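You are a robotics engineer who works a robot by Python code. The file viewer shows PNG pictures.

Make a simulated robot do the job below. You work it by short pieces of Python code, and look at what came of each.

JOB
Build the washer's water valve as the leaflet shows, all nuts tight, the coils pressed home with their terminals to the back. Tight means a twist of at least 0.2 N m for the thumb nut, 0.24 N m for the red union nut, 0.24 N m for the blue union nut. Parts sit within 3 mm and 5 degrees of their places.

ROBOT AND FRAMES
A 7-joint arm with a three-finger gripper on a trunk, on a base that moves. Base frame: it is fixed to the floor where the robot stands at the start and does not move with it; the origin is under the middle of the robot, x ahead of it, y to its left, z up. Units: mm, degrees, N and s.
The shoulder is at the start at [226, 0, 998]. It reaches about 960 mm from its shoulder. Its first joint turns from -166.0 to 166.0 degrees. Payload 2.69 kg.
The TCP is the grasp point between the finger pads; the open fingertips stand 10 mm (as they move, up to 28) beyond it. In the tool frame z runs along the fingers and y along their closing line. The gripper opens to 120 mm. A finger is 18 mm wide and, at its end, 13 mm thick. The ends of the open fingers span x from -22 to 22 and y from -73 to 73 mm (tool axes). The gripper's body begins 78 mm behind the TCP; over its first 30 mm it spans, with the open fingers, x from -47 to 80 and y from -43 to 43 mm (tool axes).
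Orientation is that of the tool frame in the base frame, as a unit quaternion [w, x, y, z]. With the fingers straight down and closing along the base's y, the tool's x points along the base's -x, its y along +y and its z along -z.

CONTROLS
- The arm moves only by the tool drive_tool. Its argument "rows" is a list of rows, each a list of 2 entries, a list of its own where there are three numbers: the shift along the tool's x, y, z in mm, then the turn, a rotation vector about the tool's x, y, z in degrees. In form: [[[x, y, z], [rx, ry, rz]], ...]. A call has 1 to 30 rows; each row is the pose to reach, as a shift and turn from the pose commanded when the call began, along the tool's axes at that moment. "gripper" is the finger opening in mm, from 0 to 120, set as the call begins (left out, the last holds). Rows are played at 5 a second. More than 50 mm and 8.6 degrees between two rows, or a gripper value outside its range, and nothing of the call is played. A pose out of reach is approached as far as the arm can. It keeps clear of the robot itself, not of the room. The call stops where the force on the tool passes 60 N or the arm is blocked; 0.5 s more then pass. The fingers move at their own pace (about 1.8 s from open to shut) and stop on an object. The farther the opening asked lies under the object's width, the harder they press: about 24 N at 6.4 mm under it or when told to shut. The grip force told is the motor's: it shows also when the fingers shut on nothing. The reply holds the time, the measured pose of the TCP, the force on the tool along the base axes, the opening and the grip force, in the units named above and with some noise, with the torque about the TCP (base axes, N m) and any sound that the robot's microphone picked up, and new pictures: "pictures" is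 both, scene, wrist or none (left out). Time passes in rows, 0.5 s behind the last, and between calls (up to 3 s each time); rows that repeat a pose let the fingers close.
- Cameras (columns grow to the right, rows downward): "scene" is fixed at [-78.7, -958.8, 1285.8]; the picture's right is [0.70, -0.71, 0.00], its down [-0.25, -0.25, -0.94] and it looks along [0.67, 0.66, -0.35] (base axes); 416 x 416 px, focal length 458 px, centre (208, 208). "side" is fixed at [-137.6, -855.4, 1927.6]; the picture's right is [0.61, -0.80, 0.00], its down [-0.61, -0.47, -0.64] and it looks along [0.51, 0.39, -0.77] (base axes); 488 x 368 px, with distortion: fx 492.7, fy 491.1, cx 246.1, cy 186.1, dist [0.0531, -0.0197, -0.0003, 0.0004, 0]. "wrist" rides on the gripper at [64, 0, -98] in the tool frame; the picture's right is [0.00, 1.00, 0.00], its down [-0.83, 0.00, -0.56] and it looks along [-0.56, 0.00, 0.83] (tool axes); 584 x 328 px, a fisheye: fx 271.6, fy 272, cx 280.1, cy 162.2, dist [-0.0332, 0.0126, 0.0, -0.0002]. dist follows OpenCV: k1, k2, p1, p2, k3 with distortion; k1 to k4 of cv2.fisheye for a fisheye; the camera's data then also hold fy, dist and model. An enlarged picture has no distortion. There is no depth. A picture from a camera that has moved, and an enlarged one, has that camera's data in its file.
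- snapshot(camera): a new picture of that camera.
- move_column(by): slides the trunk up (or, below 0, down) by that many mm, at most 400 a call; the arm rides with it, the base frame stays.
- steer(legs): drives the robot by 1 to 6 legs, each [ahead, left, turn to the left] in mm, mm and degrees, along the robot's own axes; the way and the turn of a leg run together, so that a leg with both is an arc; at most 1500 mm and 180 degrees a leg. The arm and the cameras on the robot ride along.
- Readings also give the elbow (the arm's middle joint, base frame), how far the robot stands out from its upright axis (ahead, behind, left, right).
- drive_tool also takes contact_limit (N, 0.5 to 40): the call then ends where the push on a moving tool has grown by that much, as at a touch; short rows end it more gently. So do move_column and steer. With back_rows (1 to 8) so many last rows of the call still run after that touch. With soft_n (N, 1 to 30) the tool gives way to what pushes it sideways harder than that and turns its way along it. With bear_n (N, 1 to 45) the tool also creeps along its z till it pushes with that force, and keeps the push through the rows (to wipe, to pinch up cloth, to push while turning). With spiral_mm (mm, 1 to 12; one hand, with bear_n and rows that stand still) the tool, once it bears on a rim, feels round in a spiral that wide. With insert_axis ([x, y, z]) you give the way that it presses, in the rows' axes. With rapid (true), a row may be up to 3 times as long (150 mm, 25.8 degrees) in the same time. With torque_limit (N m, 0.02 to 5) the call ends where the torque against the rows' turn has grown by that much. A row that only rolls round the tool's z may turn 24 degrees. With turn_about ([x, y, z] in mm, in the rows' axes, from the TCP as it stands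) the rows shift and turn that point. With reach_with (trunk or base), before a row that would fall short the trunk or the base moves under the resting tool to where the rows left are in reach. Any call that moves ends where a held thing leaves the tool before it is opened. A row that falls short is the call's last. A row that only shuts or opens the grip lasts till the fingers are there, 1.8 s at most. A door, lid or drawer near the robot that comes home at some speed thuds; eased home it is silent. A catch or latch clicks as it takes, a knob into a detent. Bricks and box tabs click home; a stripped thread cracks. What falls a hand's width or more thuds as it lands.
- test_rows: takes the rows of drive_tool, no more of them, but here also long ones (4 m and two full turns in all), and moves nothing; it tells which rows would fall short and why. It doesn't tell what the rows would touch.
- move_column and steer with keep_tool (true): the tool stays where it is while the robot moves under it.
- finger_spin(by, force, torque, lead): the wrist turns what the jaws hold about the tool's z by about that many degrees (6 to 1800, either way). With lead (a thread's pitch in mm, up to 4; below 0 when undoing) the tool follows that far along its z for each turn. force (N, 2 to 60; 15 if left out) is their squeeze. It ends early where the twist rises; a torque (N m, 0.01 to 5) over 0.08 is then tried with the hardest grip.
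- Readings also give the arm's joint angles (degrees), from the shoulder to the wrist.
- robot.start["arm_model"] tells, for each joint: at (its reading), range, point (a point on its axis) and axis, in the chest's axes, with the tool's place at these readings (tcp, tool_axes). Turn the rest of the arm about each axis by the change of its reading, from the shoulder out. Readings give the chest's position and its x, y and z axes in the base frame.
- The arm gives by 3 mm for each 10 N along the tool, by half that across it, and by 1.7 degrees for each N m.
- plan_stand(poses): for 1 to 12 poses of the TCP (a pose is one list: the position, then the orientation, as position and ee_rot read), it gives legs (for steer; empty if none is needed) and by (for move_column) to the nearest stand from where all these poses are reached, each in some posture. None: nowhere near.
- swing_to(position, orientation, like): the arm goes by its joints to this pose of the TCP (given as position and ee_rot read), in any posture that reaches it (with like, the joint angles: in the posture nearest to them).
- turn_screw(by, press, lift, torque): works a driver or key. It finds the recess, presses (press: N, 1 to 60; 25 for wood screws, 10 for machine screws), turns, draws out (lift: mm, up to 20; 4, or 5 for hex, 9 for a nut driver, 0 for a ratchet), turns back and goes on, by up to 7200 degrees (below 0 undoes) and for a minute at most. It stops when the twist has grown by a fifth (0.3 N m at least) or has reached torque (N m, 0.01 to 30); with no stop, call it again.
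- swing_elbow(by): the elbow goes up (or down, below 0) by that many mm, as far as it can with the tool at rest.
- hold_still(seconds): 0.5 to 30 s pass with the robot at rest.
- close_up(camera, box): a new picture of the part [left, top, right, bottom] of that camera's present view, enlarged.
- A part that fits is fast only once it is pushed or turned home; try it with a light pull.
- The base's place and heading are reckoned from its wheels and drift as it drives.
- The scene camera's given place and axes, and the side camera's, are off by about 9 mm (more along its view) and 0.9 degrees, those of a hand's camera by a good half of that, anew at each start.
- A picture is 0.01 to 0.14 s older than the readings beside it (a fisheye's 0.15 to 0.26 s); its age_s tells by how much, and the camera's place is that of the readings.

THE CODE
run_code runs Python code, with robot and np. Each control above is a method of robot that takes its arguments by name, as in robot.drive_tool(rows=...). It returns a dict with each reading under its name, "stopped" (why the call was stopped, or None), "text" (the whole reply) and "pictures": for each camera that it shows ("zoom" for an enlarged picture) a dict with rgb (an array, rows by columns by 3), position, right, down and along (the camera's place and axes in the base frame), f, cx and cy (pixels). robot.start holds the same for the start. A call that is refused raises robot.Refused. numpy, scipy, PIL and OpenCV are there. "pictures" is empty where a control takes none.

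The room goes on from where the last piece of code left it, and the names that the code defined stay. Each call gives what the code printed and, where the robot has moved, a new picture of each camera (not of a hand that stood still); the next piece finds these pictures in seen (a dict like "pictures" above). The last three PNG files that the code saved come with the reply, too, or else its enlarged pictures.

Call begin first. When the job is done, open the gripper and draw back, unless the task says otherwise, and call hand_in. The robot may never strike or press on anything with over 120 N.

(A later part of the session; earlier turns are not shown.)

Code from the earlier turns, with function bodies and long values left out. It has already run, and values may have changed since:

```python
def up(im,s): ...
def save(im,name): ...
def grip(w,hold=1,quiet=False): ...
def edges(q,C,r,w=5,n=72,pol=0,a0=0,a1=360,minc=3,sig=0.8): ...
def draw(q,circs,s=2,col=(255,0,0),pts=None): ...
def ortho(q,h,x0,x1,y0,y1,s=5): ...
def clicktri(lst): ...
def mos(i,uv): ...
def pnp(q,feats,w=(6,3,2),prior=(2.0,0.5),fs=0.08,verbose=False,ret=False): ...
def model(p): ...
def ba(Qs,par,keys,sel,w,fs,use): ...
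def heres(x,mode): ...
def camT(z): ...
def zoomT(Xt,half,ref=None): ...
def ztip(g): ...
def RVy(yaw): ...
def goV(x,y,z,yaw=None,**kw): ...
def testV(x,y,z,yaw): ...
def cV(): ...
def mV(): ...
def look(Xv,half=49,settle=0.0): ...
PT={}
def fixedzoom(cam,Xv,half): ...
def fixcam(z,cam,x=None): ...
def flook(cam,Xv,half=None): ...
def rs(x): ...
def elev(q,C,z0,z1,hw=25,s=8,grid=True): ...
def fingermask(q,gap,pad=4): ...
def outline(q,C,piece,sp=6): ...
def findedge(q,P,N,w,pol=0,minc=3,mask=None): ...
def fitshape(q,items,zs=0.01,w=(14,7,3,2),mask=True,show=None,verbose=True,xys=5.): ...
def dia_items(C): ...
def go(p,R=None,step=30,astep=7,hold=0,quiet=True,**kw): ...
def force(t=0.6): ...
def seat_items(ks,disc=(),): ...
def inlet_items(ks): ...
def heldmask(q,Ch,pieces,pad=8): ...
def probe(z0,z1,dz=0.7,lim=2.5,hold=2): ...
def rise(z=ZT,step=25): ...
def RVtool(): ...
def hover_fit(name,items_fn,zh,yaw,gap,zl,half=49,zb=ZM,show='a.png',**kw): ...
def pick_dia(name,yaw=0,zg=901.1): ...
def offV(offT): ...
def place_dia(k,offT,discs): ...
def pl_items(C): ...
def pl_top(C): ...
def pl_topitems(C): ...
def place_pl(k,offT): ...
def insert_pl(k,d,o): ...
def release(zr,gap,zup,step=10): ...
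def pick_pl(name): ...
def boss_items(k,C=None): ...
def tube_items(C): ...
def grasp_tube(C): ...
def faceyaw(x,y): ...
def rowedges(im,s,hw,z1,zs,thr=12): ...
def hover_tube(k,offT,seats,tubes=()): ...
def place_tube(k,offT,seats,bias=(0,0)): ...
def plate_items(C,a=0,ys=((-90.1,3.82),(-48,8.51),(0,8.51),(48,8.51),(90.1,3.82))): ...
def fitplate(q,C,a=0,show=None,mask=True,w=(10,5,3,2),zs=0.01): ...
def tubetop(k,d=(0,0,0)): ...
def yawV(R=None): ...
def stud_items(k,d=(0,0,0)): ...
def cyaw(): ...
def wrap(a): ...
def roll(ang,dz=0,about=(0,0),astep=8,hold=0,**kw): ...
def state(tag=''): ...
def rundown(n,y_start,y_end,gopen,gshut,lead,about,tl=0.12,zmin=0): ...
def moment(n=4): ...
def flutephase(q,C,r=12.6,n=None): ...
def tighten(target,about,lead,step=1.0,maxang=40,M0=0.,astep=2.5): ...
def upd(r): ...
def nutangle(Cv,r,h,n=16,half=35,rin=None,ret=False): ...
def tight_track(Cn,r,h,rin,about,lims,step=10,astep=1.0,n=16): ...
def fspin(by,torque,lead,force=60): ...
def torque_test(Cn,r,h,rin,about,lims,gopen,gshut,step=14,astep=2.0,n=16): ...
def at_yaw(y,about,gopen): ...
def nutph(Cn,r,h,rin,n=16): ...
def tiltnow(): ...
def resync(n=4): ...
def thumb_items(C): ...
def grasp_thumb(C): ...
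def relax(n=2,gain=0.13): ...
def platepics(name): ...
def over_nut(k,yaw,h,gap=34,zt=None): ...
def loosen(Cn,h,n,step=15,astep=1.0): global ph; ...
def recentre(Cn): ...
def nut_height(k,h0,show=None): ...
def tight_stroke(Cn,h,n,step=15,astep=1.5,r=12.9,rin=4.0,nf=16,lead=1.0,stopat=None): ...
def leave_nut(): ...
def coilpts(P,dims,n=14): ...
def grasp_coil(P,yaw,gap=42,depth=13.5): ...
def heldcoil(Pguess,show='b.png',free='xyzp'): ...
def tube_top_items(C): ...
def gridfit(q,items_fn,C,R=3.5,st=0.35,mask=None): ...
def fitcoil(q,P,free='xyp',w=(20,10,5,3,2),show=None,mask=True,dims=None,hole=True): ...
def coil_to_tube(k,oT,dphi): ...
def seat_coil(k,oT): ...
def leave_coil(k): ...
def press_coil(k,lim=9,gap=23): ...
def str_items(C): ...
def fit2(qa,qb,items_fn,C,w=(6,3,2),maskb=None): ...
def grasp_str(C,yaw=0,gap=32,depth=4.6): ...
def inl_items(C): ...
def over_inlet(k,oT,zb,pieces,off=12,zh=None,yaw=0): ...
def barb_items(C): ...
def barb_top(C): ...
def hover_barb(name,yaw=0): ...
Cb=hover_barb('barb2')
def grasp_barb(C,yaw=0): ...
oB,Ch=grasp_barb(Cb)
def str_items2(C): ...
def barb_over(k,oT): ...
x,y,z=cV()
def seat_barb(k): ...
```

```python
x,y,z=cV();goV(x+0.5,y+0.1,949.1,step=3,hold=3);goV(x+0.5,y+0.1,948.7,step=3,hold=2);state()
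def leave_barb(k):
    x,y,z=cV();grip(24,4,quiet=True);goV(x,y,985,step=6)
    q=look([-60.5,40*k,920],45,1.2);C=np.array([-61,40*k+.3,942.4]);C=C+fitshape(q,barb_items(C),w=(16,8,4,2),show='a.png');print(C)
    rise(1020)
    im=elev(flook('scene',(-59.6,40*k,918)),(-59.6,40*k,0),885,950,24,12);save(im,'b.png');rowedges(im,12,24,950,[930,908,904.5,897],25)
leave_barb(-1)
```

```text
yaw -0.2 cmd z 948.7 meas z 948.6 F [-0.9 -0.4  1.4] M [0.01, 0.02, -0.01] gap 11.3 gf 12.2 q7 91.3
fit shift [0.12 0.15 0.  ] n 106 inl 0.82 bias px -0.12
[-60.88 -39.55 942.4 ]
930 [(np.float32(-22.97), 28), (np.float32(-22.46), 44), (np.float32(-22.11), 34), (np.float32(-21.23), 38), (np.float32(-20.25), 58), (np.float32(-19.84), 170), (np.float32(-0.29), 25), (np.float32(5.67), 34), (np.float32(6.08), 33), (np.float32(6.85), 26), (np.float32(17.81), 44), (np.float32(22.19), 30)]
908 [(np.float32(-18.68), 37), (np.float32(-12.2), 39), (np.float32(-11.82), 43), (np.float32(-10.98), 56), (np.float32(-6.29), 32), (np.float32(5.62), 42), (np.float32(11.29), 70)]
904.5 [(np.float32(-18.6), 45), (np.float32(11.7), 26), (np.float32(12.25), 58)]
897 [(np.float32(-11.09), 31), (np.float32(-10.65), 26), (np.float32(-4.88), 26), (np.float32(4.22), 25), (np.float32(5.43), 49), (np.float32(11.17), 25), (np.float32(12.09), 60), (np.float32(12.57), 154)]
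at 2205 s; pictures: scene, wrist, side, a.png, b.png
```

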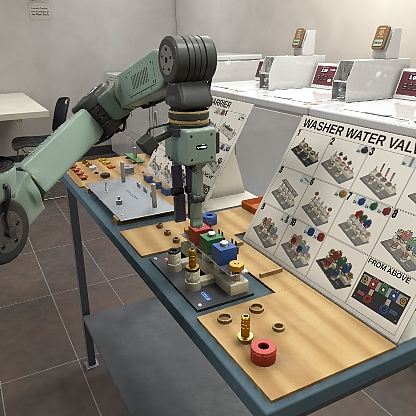

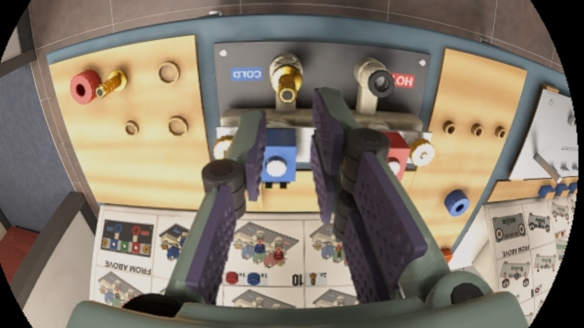

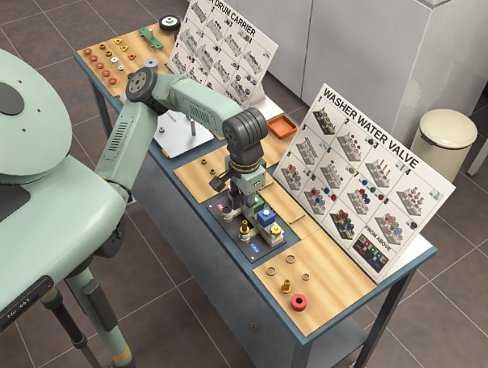

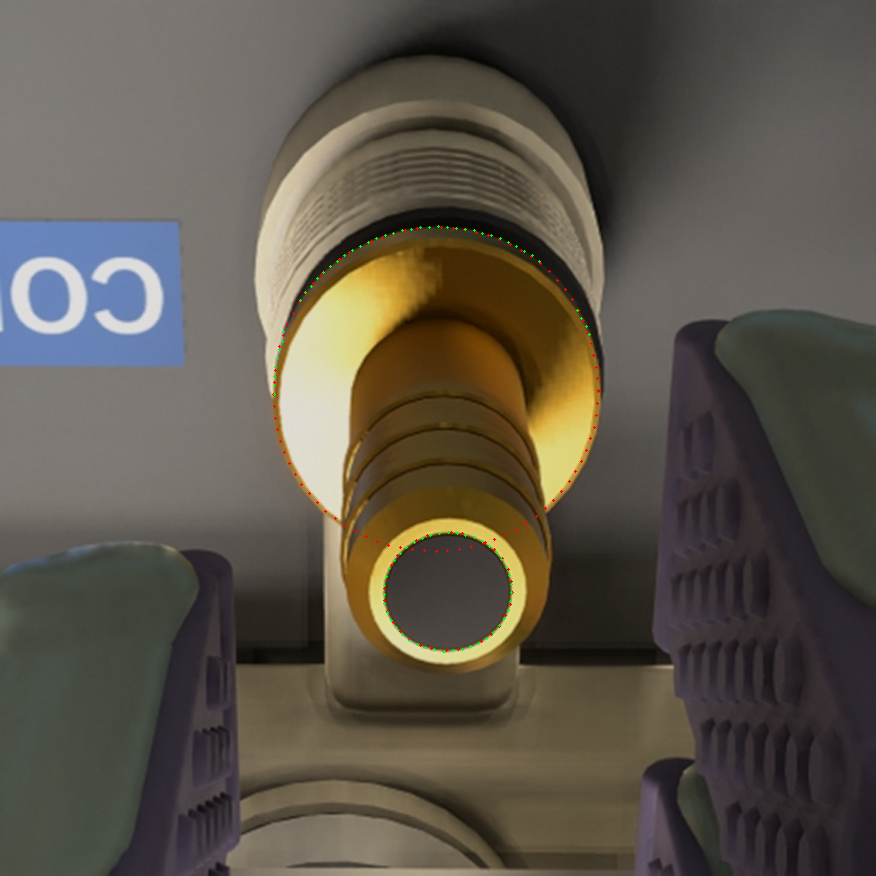

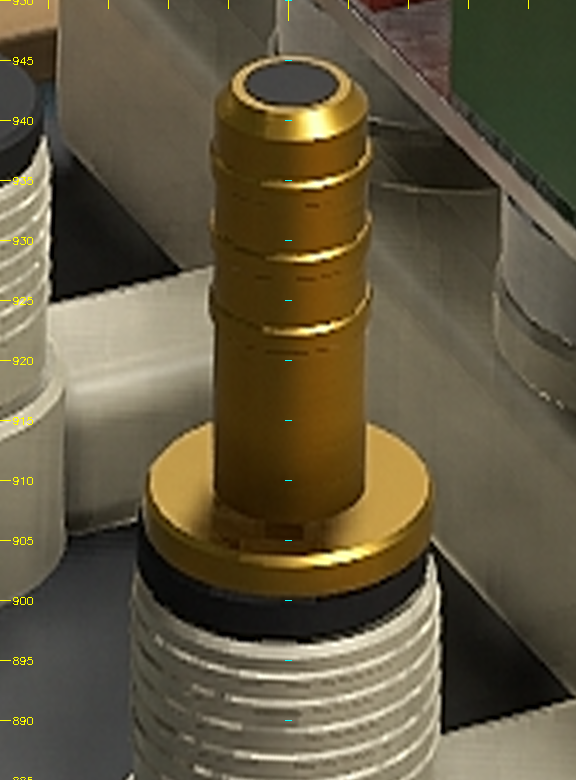

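```python
Cb=hover_barb('barb1');grip(19.5,3,quiet=True)
oB,Ch=grasp_barb(Cb)
```

```text
fit shift [ 0.17 -0.13 -0.71] n 118 inl 0.82 bias px 0.18
[ -62.28 -215.5   908.79]
fit shift [ 0.04  0.21 -0.  ] n 112 inl 0.93 bias px 0.23
[ -62.24 -215.29  908.79]
gripped yaw -0.2 cmd z 914.8 meas z 915.0 F [ 0.5  1.  -0.4] M [-0.01, 0.01, -0.03] gap 11.3 gf 12.3 q7 80.7
 yaw -0.2 cmd z 944.8 meas z 944.1 F [ 0.6  0.3 -0.4] M [-0.03, -0.01, 0.0] gap 11.3 gf 11.8 q7 81.5
fit shift [ 0.12 -0.02 -0.  ] n 91 inl 0.98 bias px 0.17
fit shift [-0.   -0.01 -0.  ] n 49 inl 1.0 bias px 0.23
fit shift [-0.01  0.03  0.  ] n 37 inl 1.0 bias px -0.02
in tool (flange axis, top z) [-0.11  0.61  6.  ] lean deg [ 0.01 -0.07]
at 2220 s; pictures: scene, wrist, side, a.png, b.png, c.png
```

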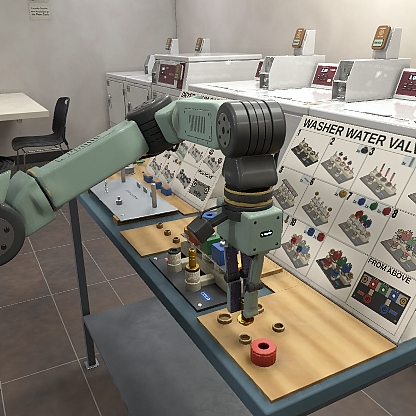

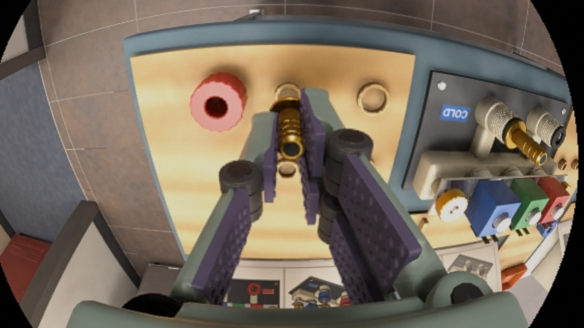

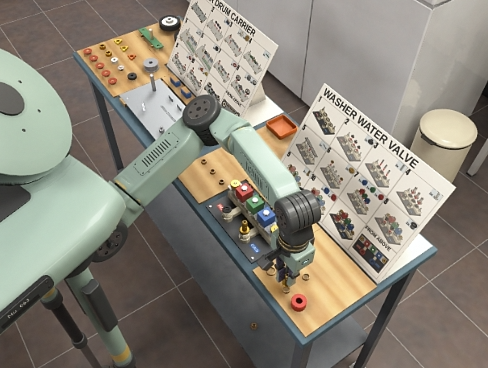

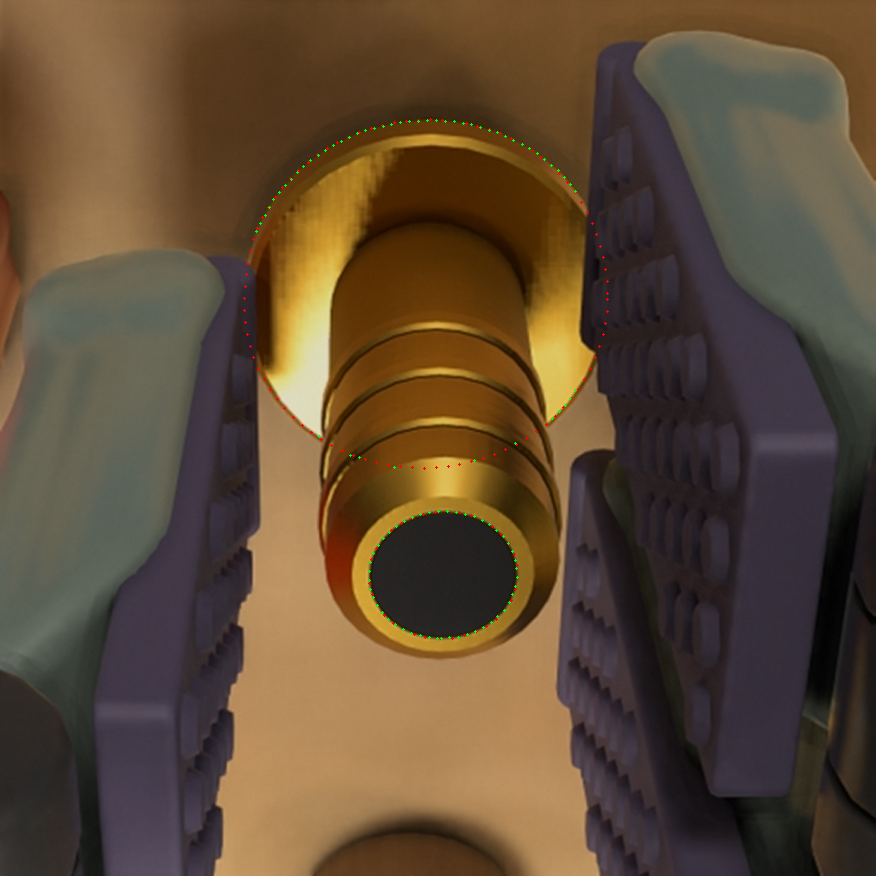

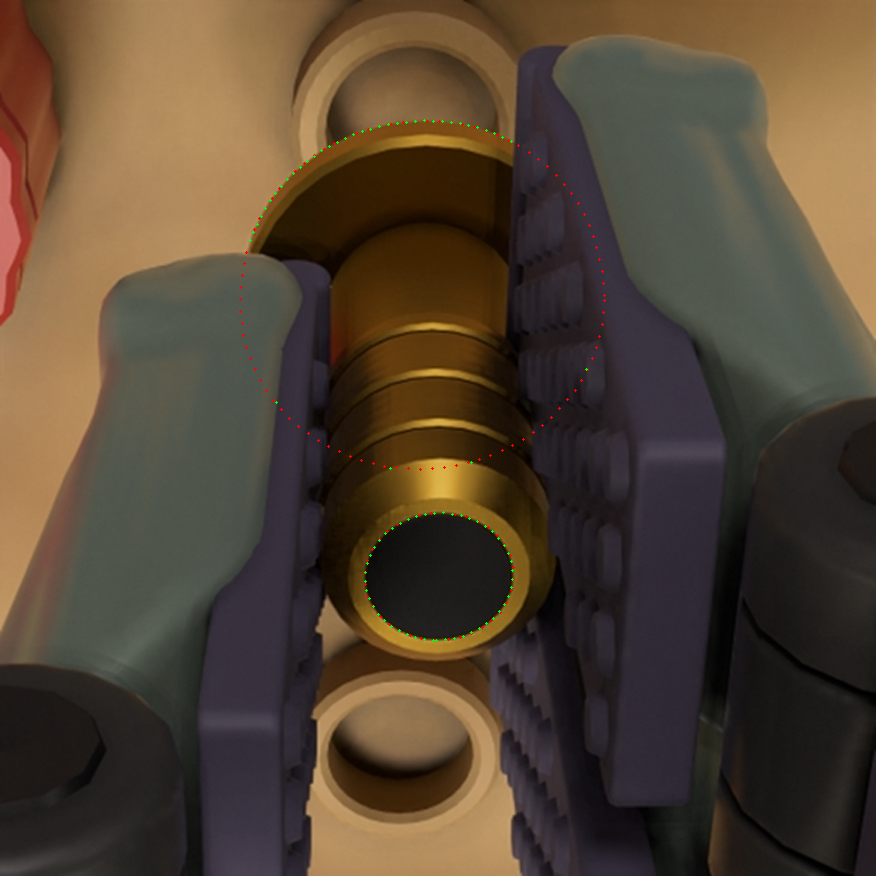

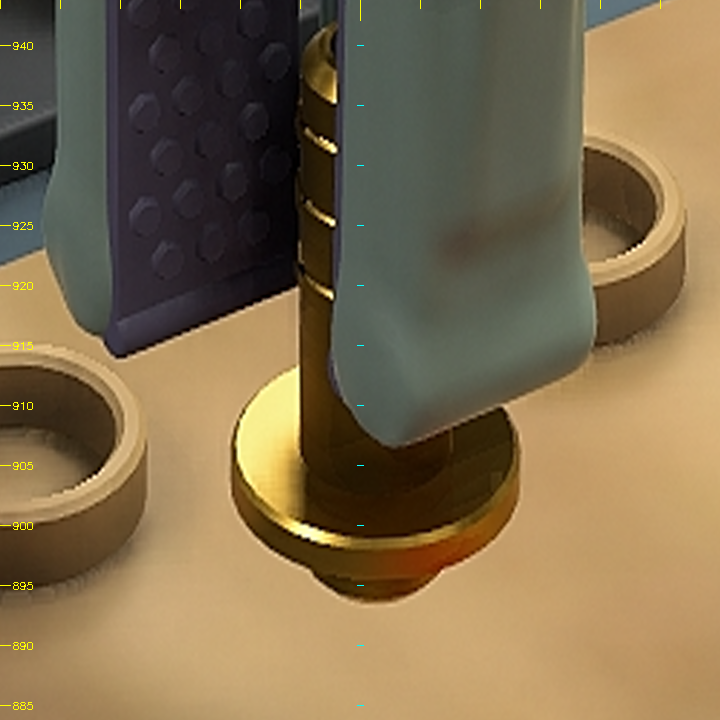

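```python
I=barb_over(1,oB)
```

```text
fit shift [ 0.23 -0.03  0.  ] n 135 inl 0.97 bias px -0.39
strainer [-61.12  41.02 906.  ]
 yaw -0.2 cmd z 959.2 meas z 959.1 F [-0.9  0.  -0.3] M [-0.01, 0.02, -0.01] gap 11.3 gf 11.3 q7 102.4
919 [(np.float32(-12.97), 64), (np.float32(-11.62), 43), (np.float32(10.09), 27), (np.float32(10.94), 40), (np.float32(13.45), 32)]
918 [(np.float32(-12.85), 67), (np.float32(-10.55), 35), (np.float32(13.42), 37)]
905 [(np.float32(-23.11), 42), (np.float32(-22.88), 29), (np.float32(-22.7), 25), (np.float32(-22.5), 35), (np.float32(-22.3), 28), (np.float32(-21.65), 53), (np.float32(-12.43), 33)]
904 [(np.float32(-12.48), 29), (np.float32(11.92), 26)]
at 2230 s; pictures: scene, wrist, side, a.png, b.png
```

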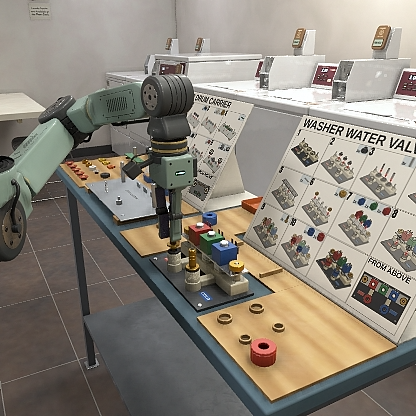

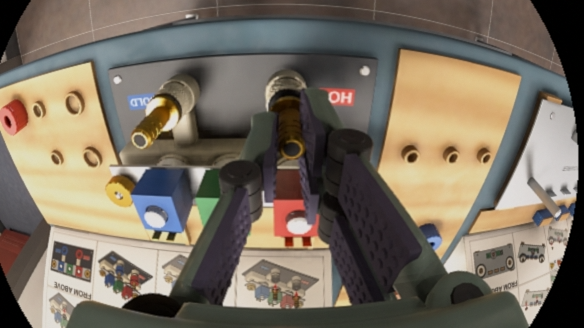

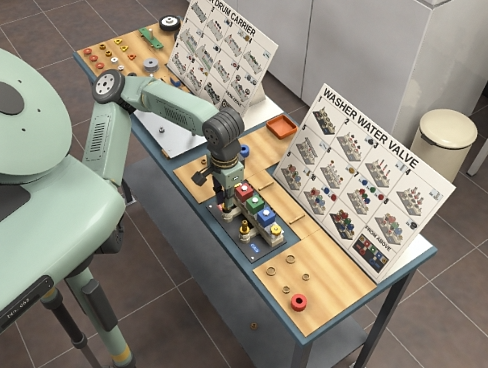

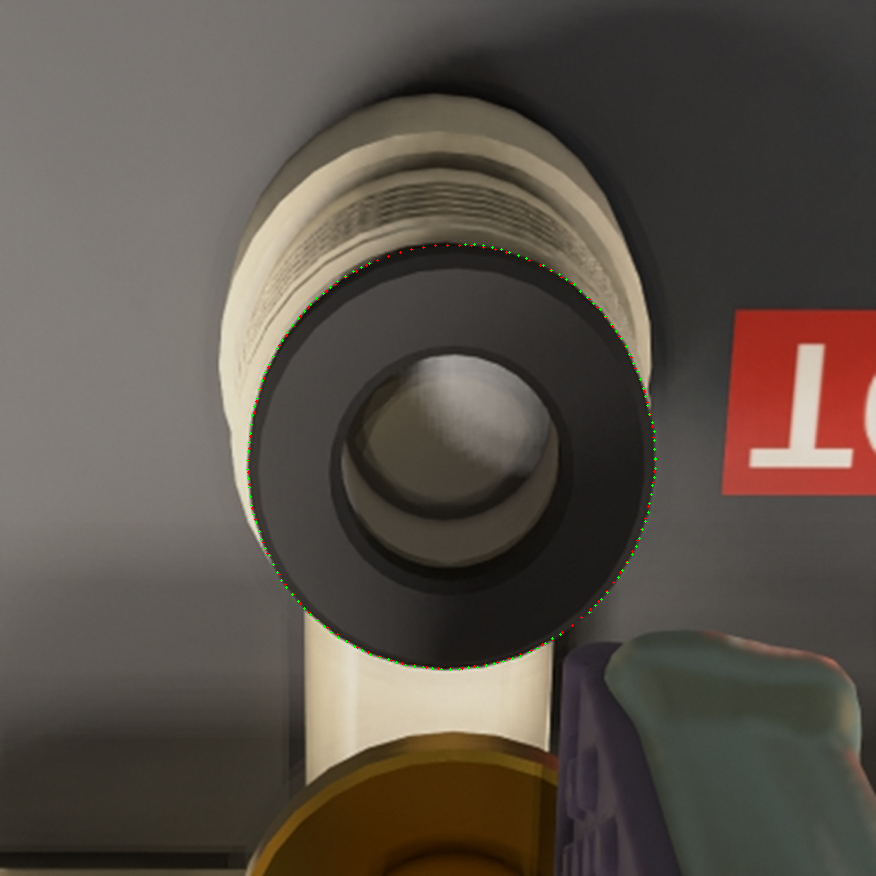

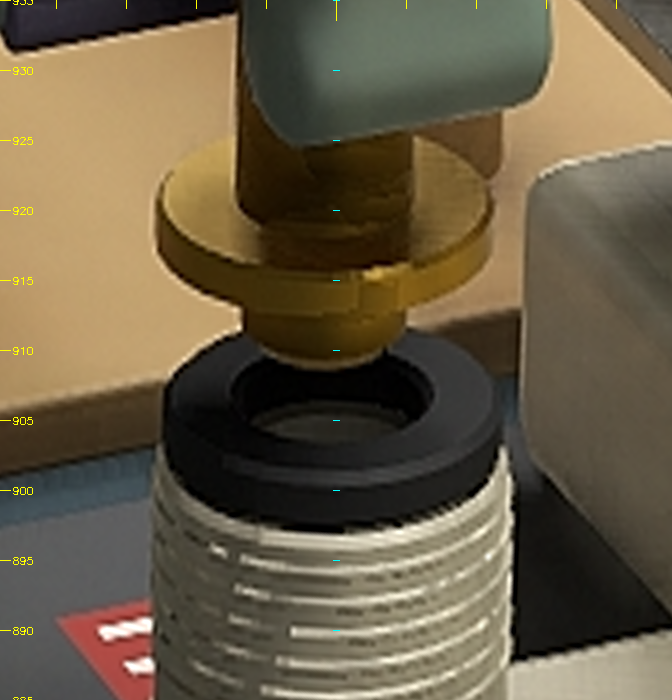

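```python
x,y,z=cV();goV(x+0.45,y-0.35,z,step=3);zz=seat_barb(1)
```

```text
z 957.0 meas 956.2 F [-0.3 -0.2  1. ]
z 956.0 meas 954.5 F [-0.6  0.3  1.2]
z 955.0 meas 954.6 F [-0.6  0.2  0.8]
z 954.0 meas 953.1 F [-0.1 -0.1 -0.4]
z 953.0 meas 951.9 F [-0.5  0.3  1.3]
z 952.0 meas 950.8 F [-1.3  0.4  0.4]
z 951.0 meas 949.2 F [-0.1 -0.4  0.2]
z 950.2 meas 949.2 F [-0.1  0.9  0.1]
z 949.6 meas 947.9 F [-0.8 -0.4  0.5]
z 949.0 meas 947.9 F [ 0.2  0.2 -0.4]
z 948.4 meas 947.9 F [-0.5 -0.3 -1.2]
z 947.8 meas 947.4 F [-0.1 -0.1  2.1]
z 947.2 meas 947.2 F [-0.2  0.3  2.5]
z 946.6 meas 947.2 F [0.3 0.1 4.9]
 yaw -0.2 cmd z 946.6 meas z 947.2 F [0.8 0.7 4.8] M [0.03, -0.05, 0.02] gap 11.3 gf 11.8 q7 102.1
at 2243 s; pictures: scene, wrist, side, b.png, a.png
```

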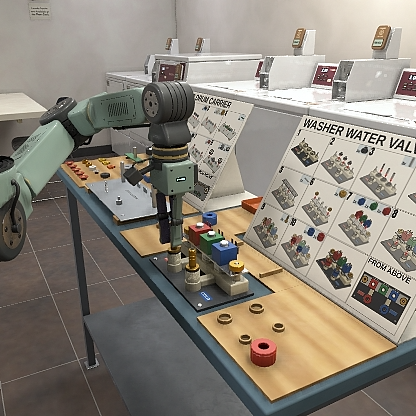

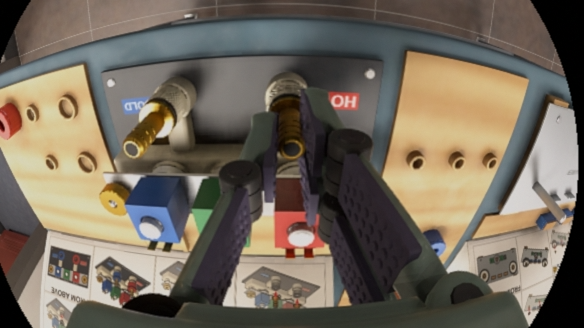

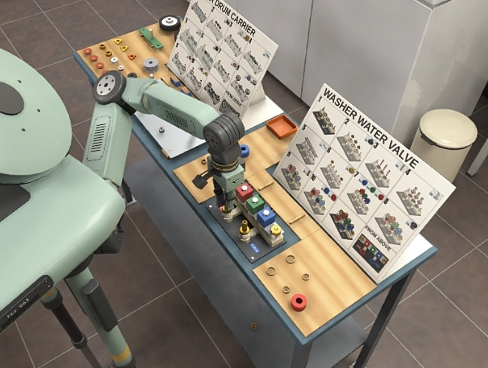

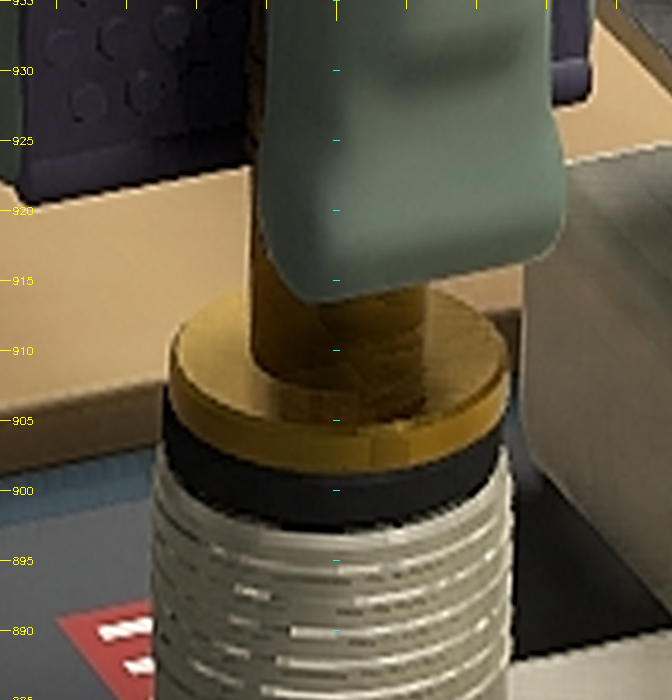

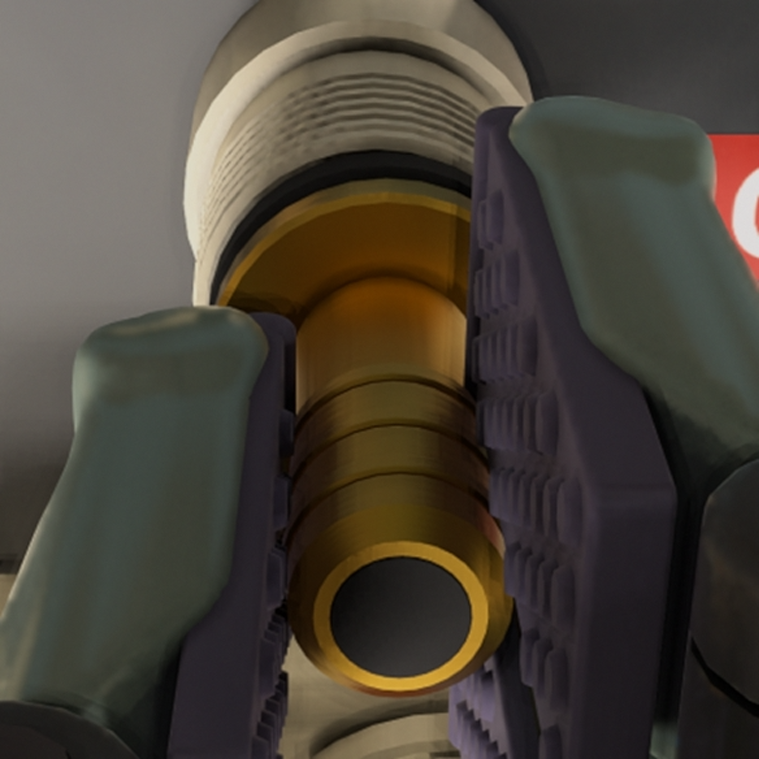

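```python
x,y,z=cV();goV(x,y,947.7,step=3,hold=2);goV(x-0.55,y-0.35,947.8,step=3,hold=3);state()
leave_barb(1)
p=PT['rnut'];goV(p[0],p[1],1020,0,gripper=46);goV(p[0],p[1],935,step=12,contact_limit=4)
qn=look([p[0],p[1],880],45,1.2);save(up(qn['rgb'],1.5),'c.png')
```

```text
yaw -0.2 cmd z 947.8 meas z 947.2 F [0.1 0.3 2.5] M [0.02, 0.01, 0.0] gap 11.3 gf 11.7 q7 102.1
fit shift [0.63 0.55 0.  ] n 110 inl 0.85 bias px -0.09
[-60.37  40.85 942.4 ]
930 [(np.float32(-22.47), 35), (np.float32(-22.11), 28), (np.float32(-21.23), 33), (np.float32(-6.36), 68), (np.float32(-0.29), 25), (np.float32(7.85), 35), (np.float32(11.36), 25), (np.float32(11.94), 55), (np.float32(22.09), 43)]
908 [(np.float32(-11.97), 41), (np.float32(-10.53), 46), (np.float32(11.02), 50), (np.float32(11.77), 61), (np.float32(12.38), 81), (np.float32(13.0), 51)]
904.5 [(np.float32(-12.52), 46), (np.float32(1.5), 31), (np.float32(6.1), 36), (np.float32(6.86), 25), (np.float32(11.21), 33), (np.float32(11.92), 36)]
897 [(np.float32(-13.15), 25), (np.float32(-11.31), 30), (np.float32(-8.33), 25), (np.float32(3.01), 36), (np.float32(11.71), 28), (np.float32(12.57), 121)]
at 2257 s; pictures: scene, wrist, side, a.png, b.png, c.png
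```

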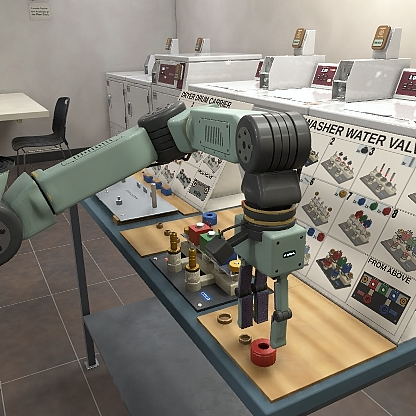

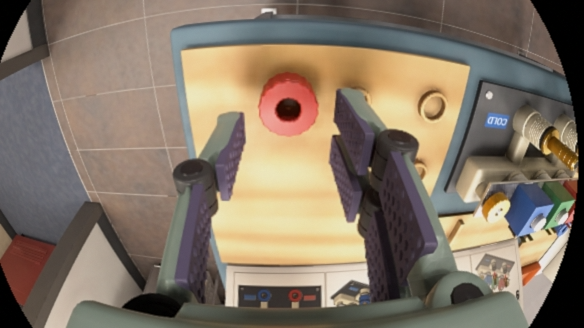

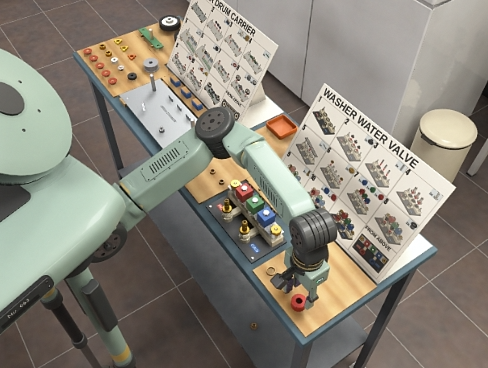

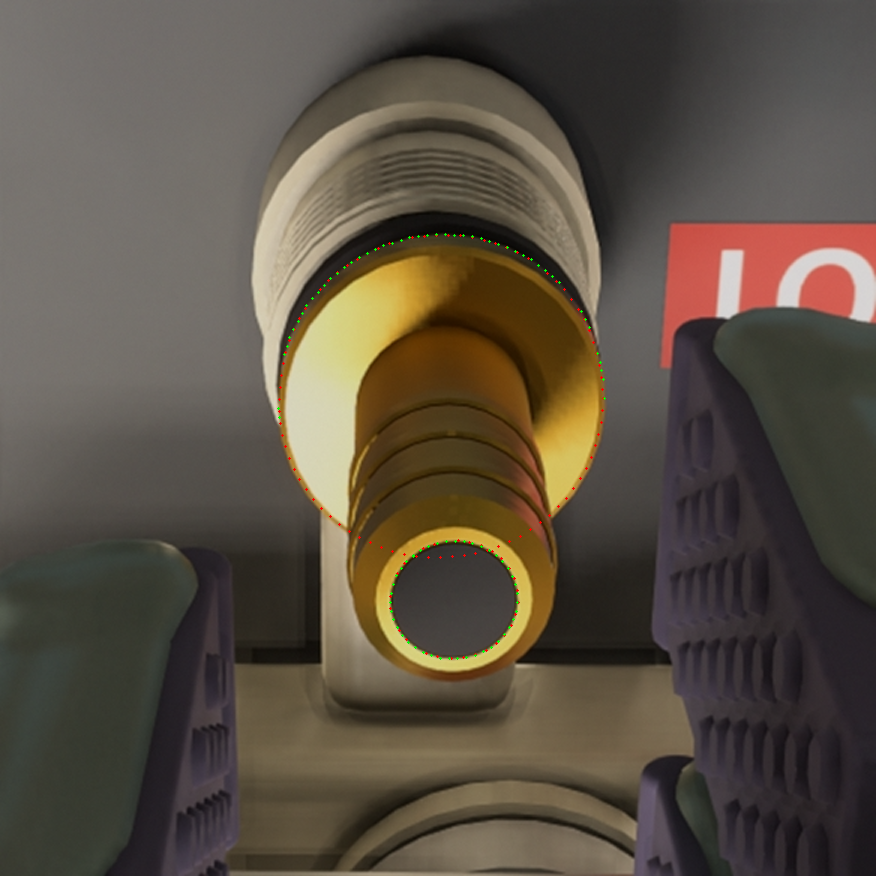

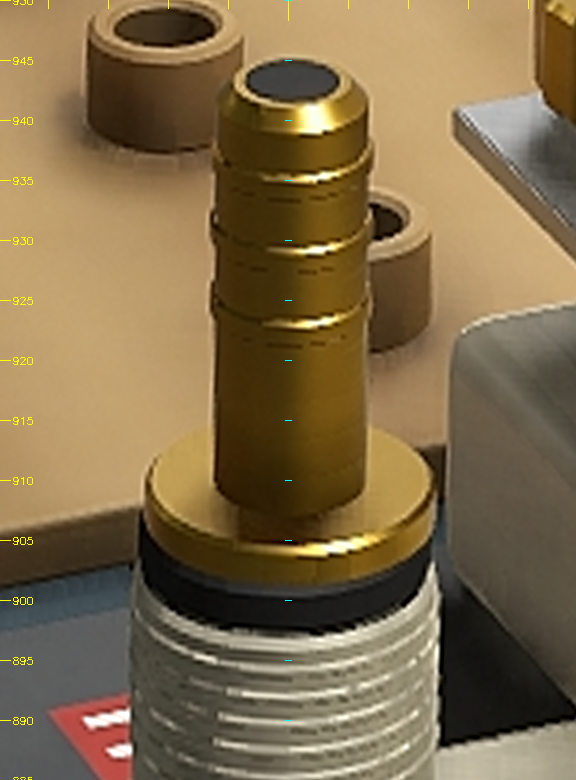

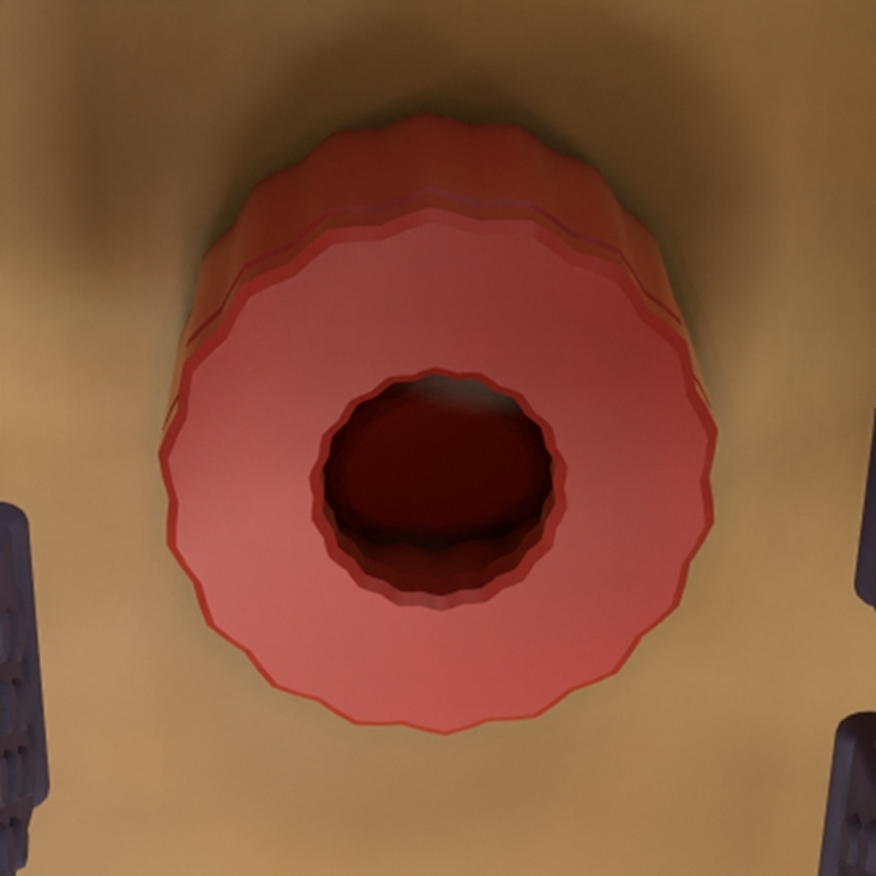

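```python
def un_items(C): return [(C,[(8.0,0)],0),(C,[(17.5,-21.0),(17.5,-0.7),(16.9,0)],0)]
def un_top(C): return [(C,[(8.0,0)],0),(C,[(16.9,0)],0)]
C=gridfit(qn,un_top,[p[0]-1.5,p[1],887.5]);Cn=C+fitshape(qn,un_items(C),w=(8,5,3),zs=2,show='c.png');print(Cn)
def grasp_un(C,yaw=0,depth=12):
    zt=C[2]-depth+28;o=offV(np.array([0,0.15,0]))
    goV(C[0]-o[0],C[1]-o[1],zt,step=6,gripper=44,contact_limit=3)
    q=look([C[0],C[1],C[2]-5],52,1.2);C=C+fitshape(q,un_items(C),w=(16,8,5,3),show='a.png');print(C)
    goV(C[0]-o[0],C[1]-o[1],zt,step=3);grip(39,3,quiet=True);grip(30.5,4,quiet=True);state('gripped')
    r=goV(C[0]-o[0],C[1]-o[1],zt+25,step=5);state()
    Ch=C+[0,0,25];q=look([C[0],C[1],Ch[2]-5],52,1.2)
    d=fitshape(q,un_items(Ch),w=(14,7,4,3),show='b.png');oT=RVtool().T@(Ch+d-cV());print('in tool',oT.round(2))
    return oT,Ch+d
oN,Ch=grasp_un(Cn)
```

```text
fit shift [-0.45  0.15  0.53] n 259 inl 0.44 bias px -0.04
[ -61.97 -260.66  888.03]
fit shift [-0.05  0.09  0.  ] n 241 inl 0.38 bias px -0.35
[ -62.02 -260.57  888.03]
gripped yaw -0.1 cmd z 904.0 meas z 903.0 F [-1.  -0.3  0.6] M [-0.02, -0.03, 0.0] gap 34.1 gf 11.1 q7 79.8
 yaw -0.1 cmd z 929.0 meas z 929.2 F [-0.9 -0.4 -0.7] M [-0.02, 0.01, 0.02] gap 34.1 gf 10.9 q7 80.4
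fit shift [-0.01  0.25  0.  ] n 180 inl 0.46 bias px -0.04
in tool [ 0.01  0.4  16.  ]
at 2265 s; pictures: scene, wrist, side, c.png, a.png, b.png
```

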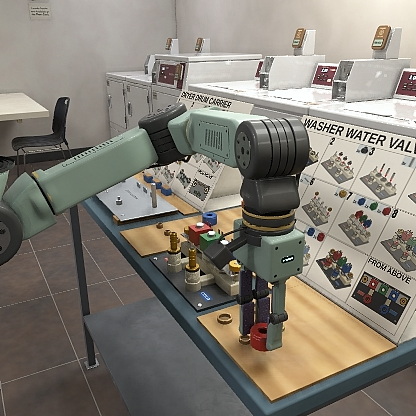

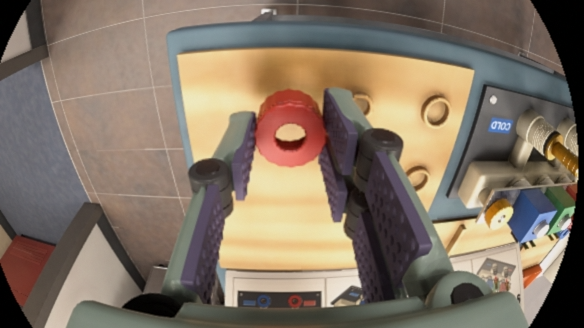

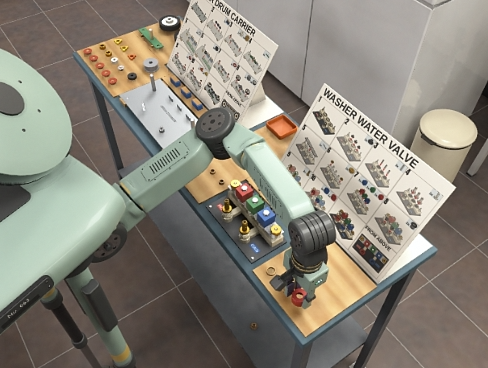

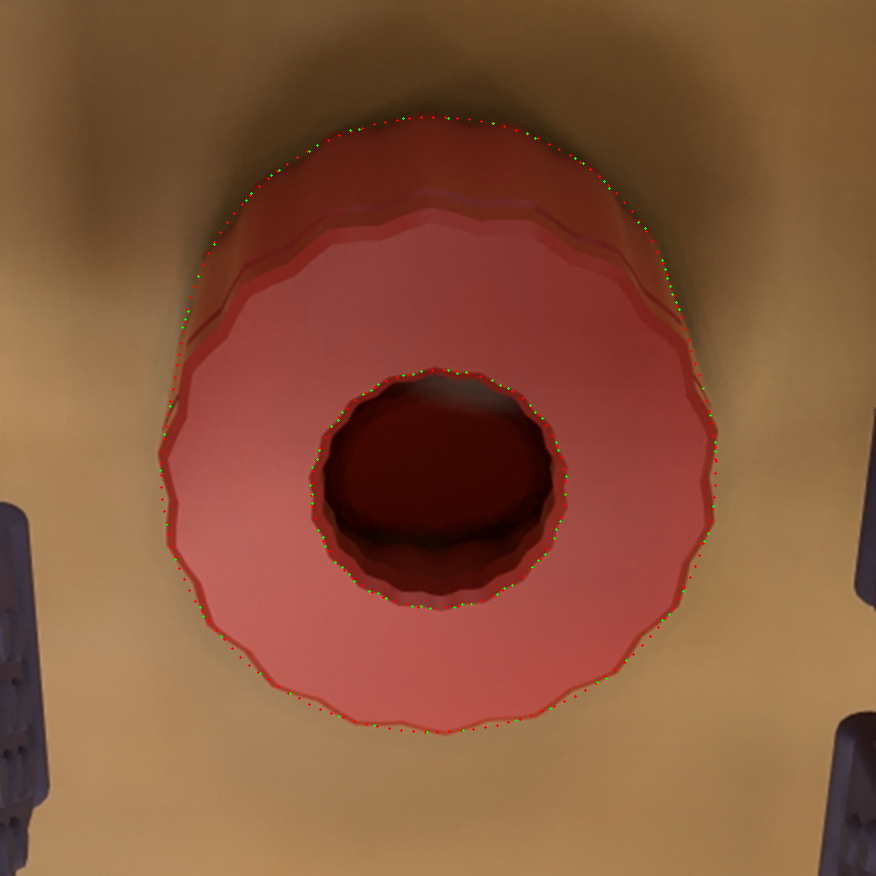

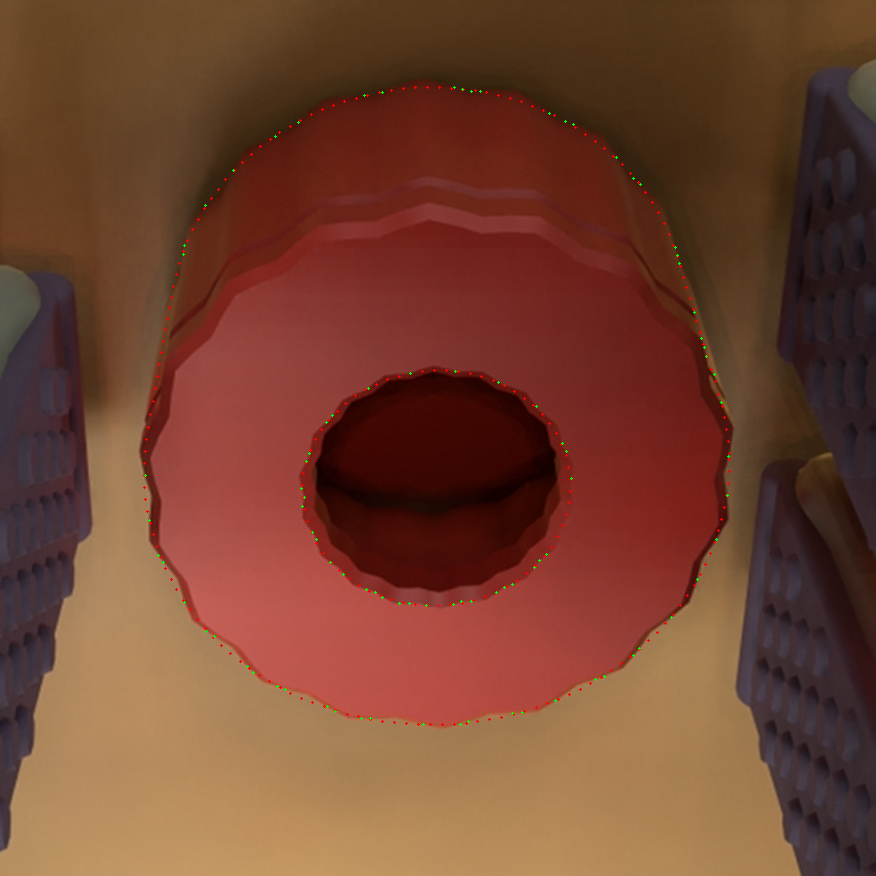

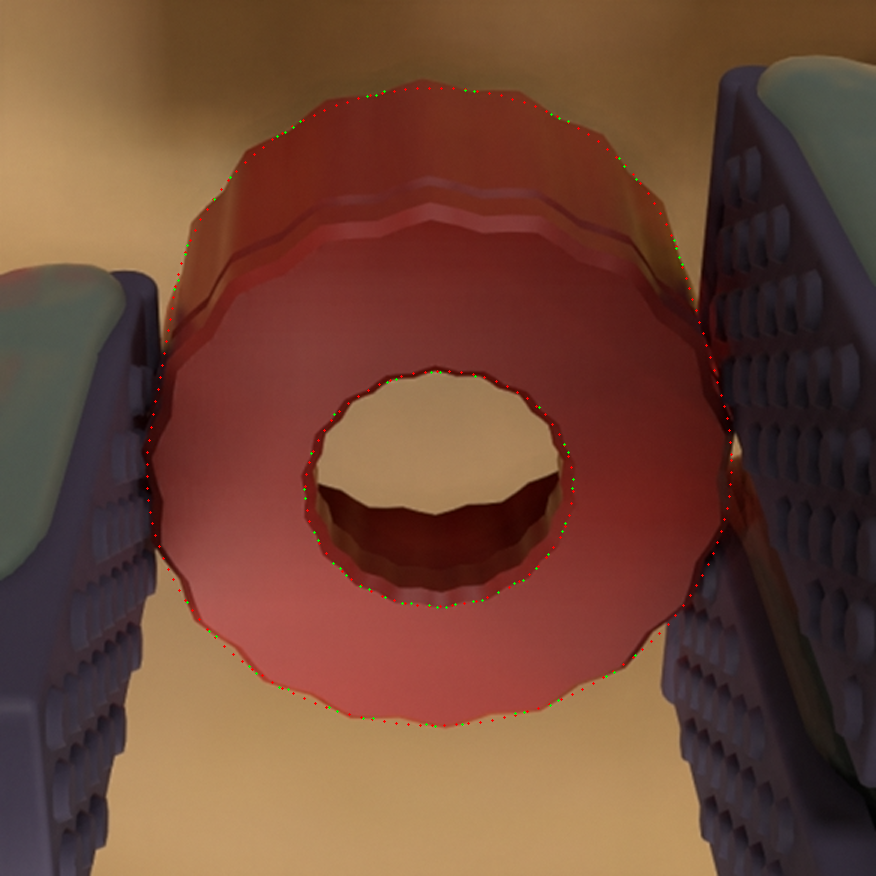

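```python
def un_over(k,oT,yaw=180):
    rise(1020);goV(-70,(cV()[1]+40*k)/2,1020,yaw/2);goV(-86,40*k,1020,yaw);goV(-86,40*k,988,step=8,contact_limit=4)
    q=look([-60.5,40*k,922],50,1.2);m=heldmask(q,cV()+offV(oT),[[(18,0),(18,-21.5)]])
    C=gridfit(q,barb_items,[-61,40*k+.3,942.4],mask=m);B=C+fitshape(q,barb_items(C),w=(4,3,2),mask=m,show='a.png');print('barb',B)
    o=offV(oT);goV(B[0]-o[0],B[1]-o[1],986,step=6,contact_limit=3)
    goV(B[0]-o[0],B[1]-o[1],967,step=3,contact_limit=2.5);state()
    q=look([B[0],B[1],945],50,1.2);save(up(q['rgb'],1.5),'b.png')
    im=elev(flook('scene',(-59.6,40*k,925)),(-59.6,40*k,0),895,960,28,12);save(im,'c.png')
    return B,q
B,q=un_over(1,oN)
```

```text
fit shift [ 0.24 -0.03  0.  ] n 119 inl 0.77 bias px -0.35
barb [-60.76  40.97 942.4 ]
 yaw -180.2 cmd z 967.0 meas z 966.1 F [ 0.2 -0.3 -0.7] M [0.01, 0.0, -0.03] gap 34.1 gf 11.3 q7 -72.5
at 2280 s; pictures: scene, wrist, side, a.png, b.png, c.png
```

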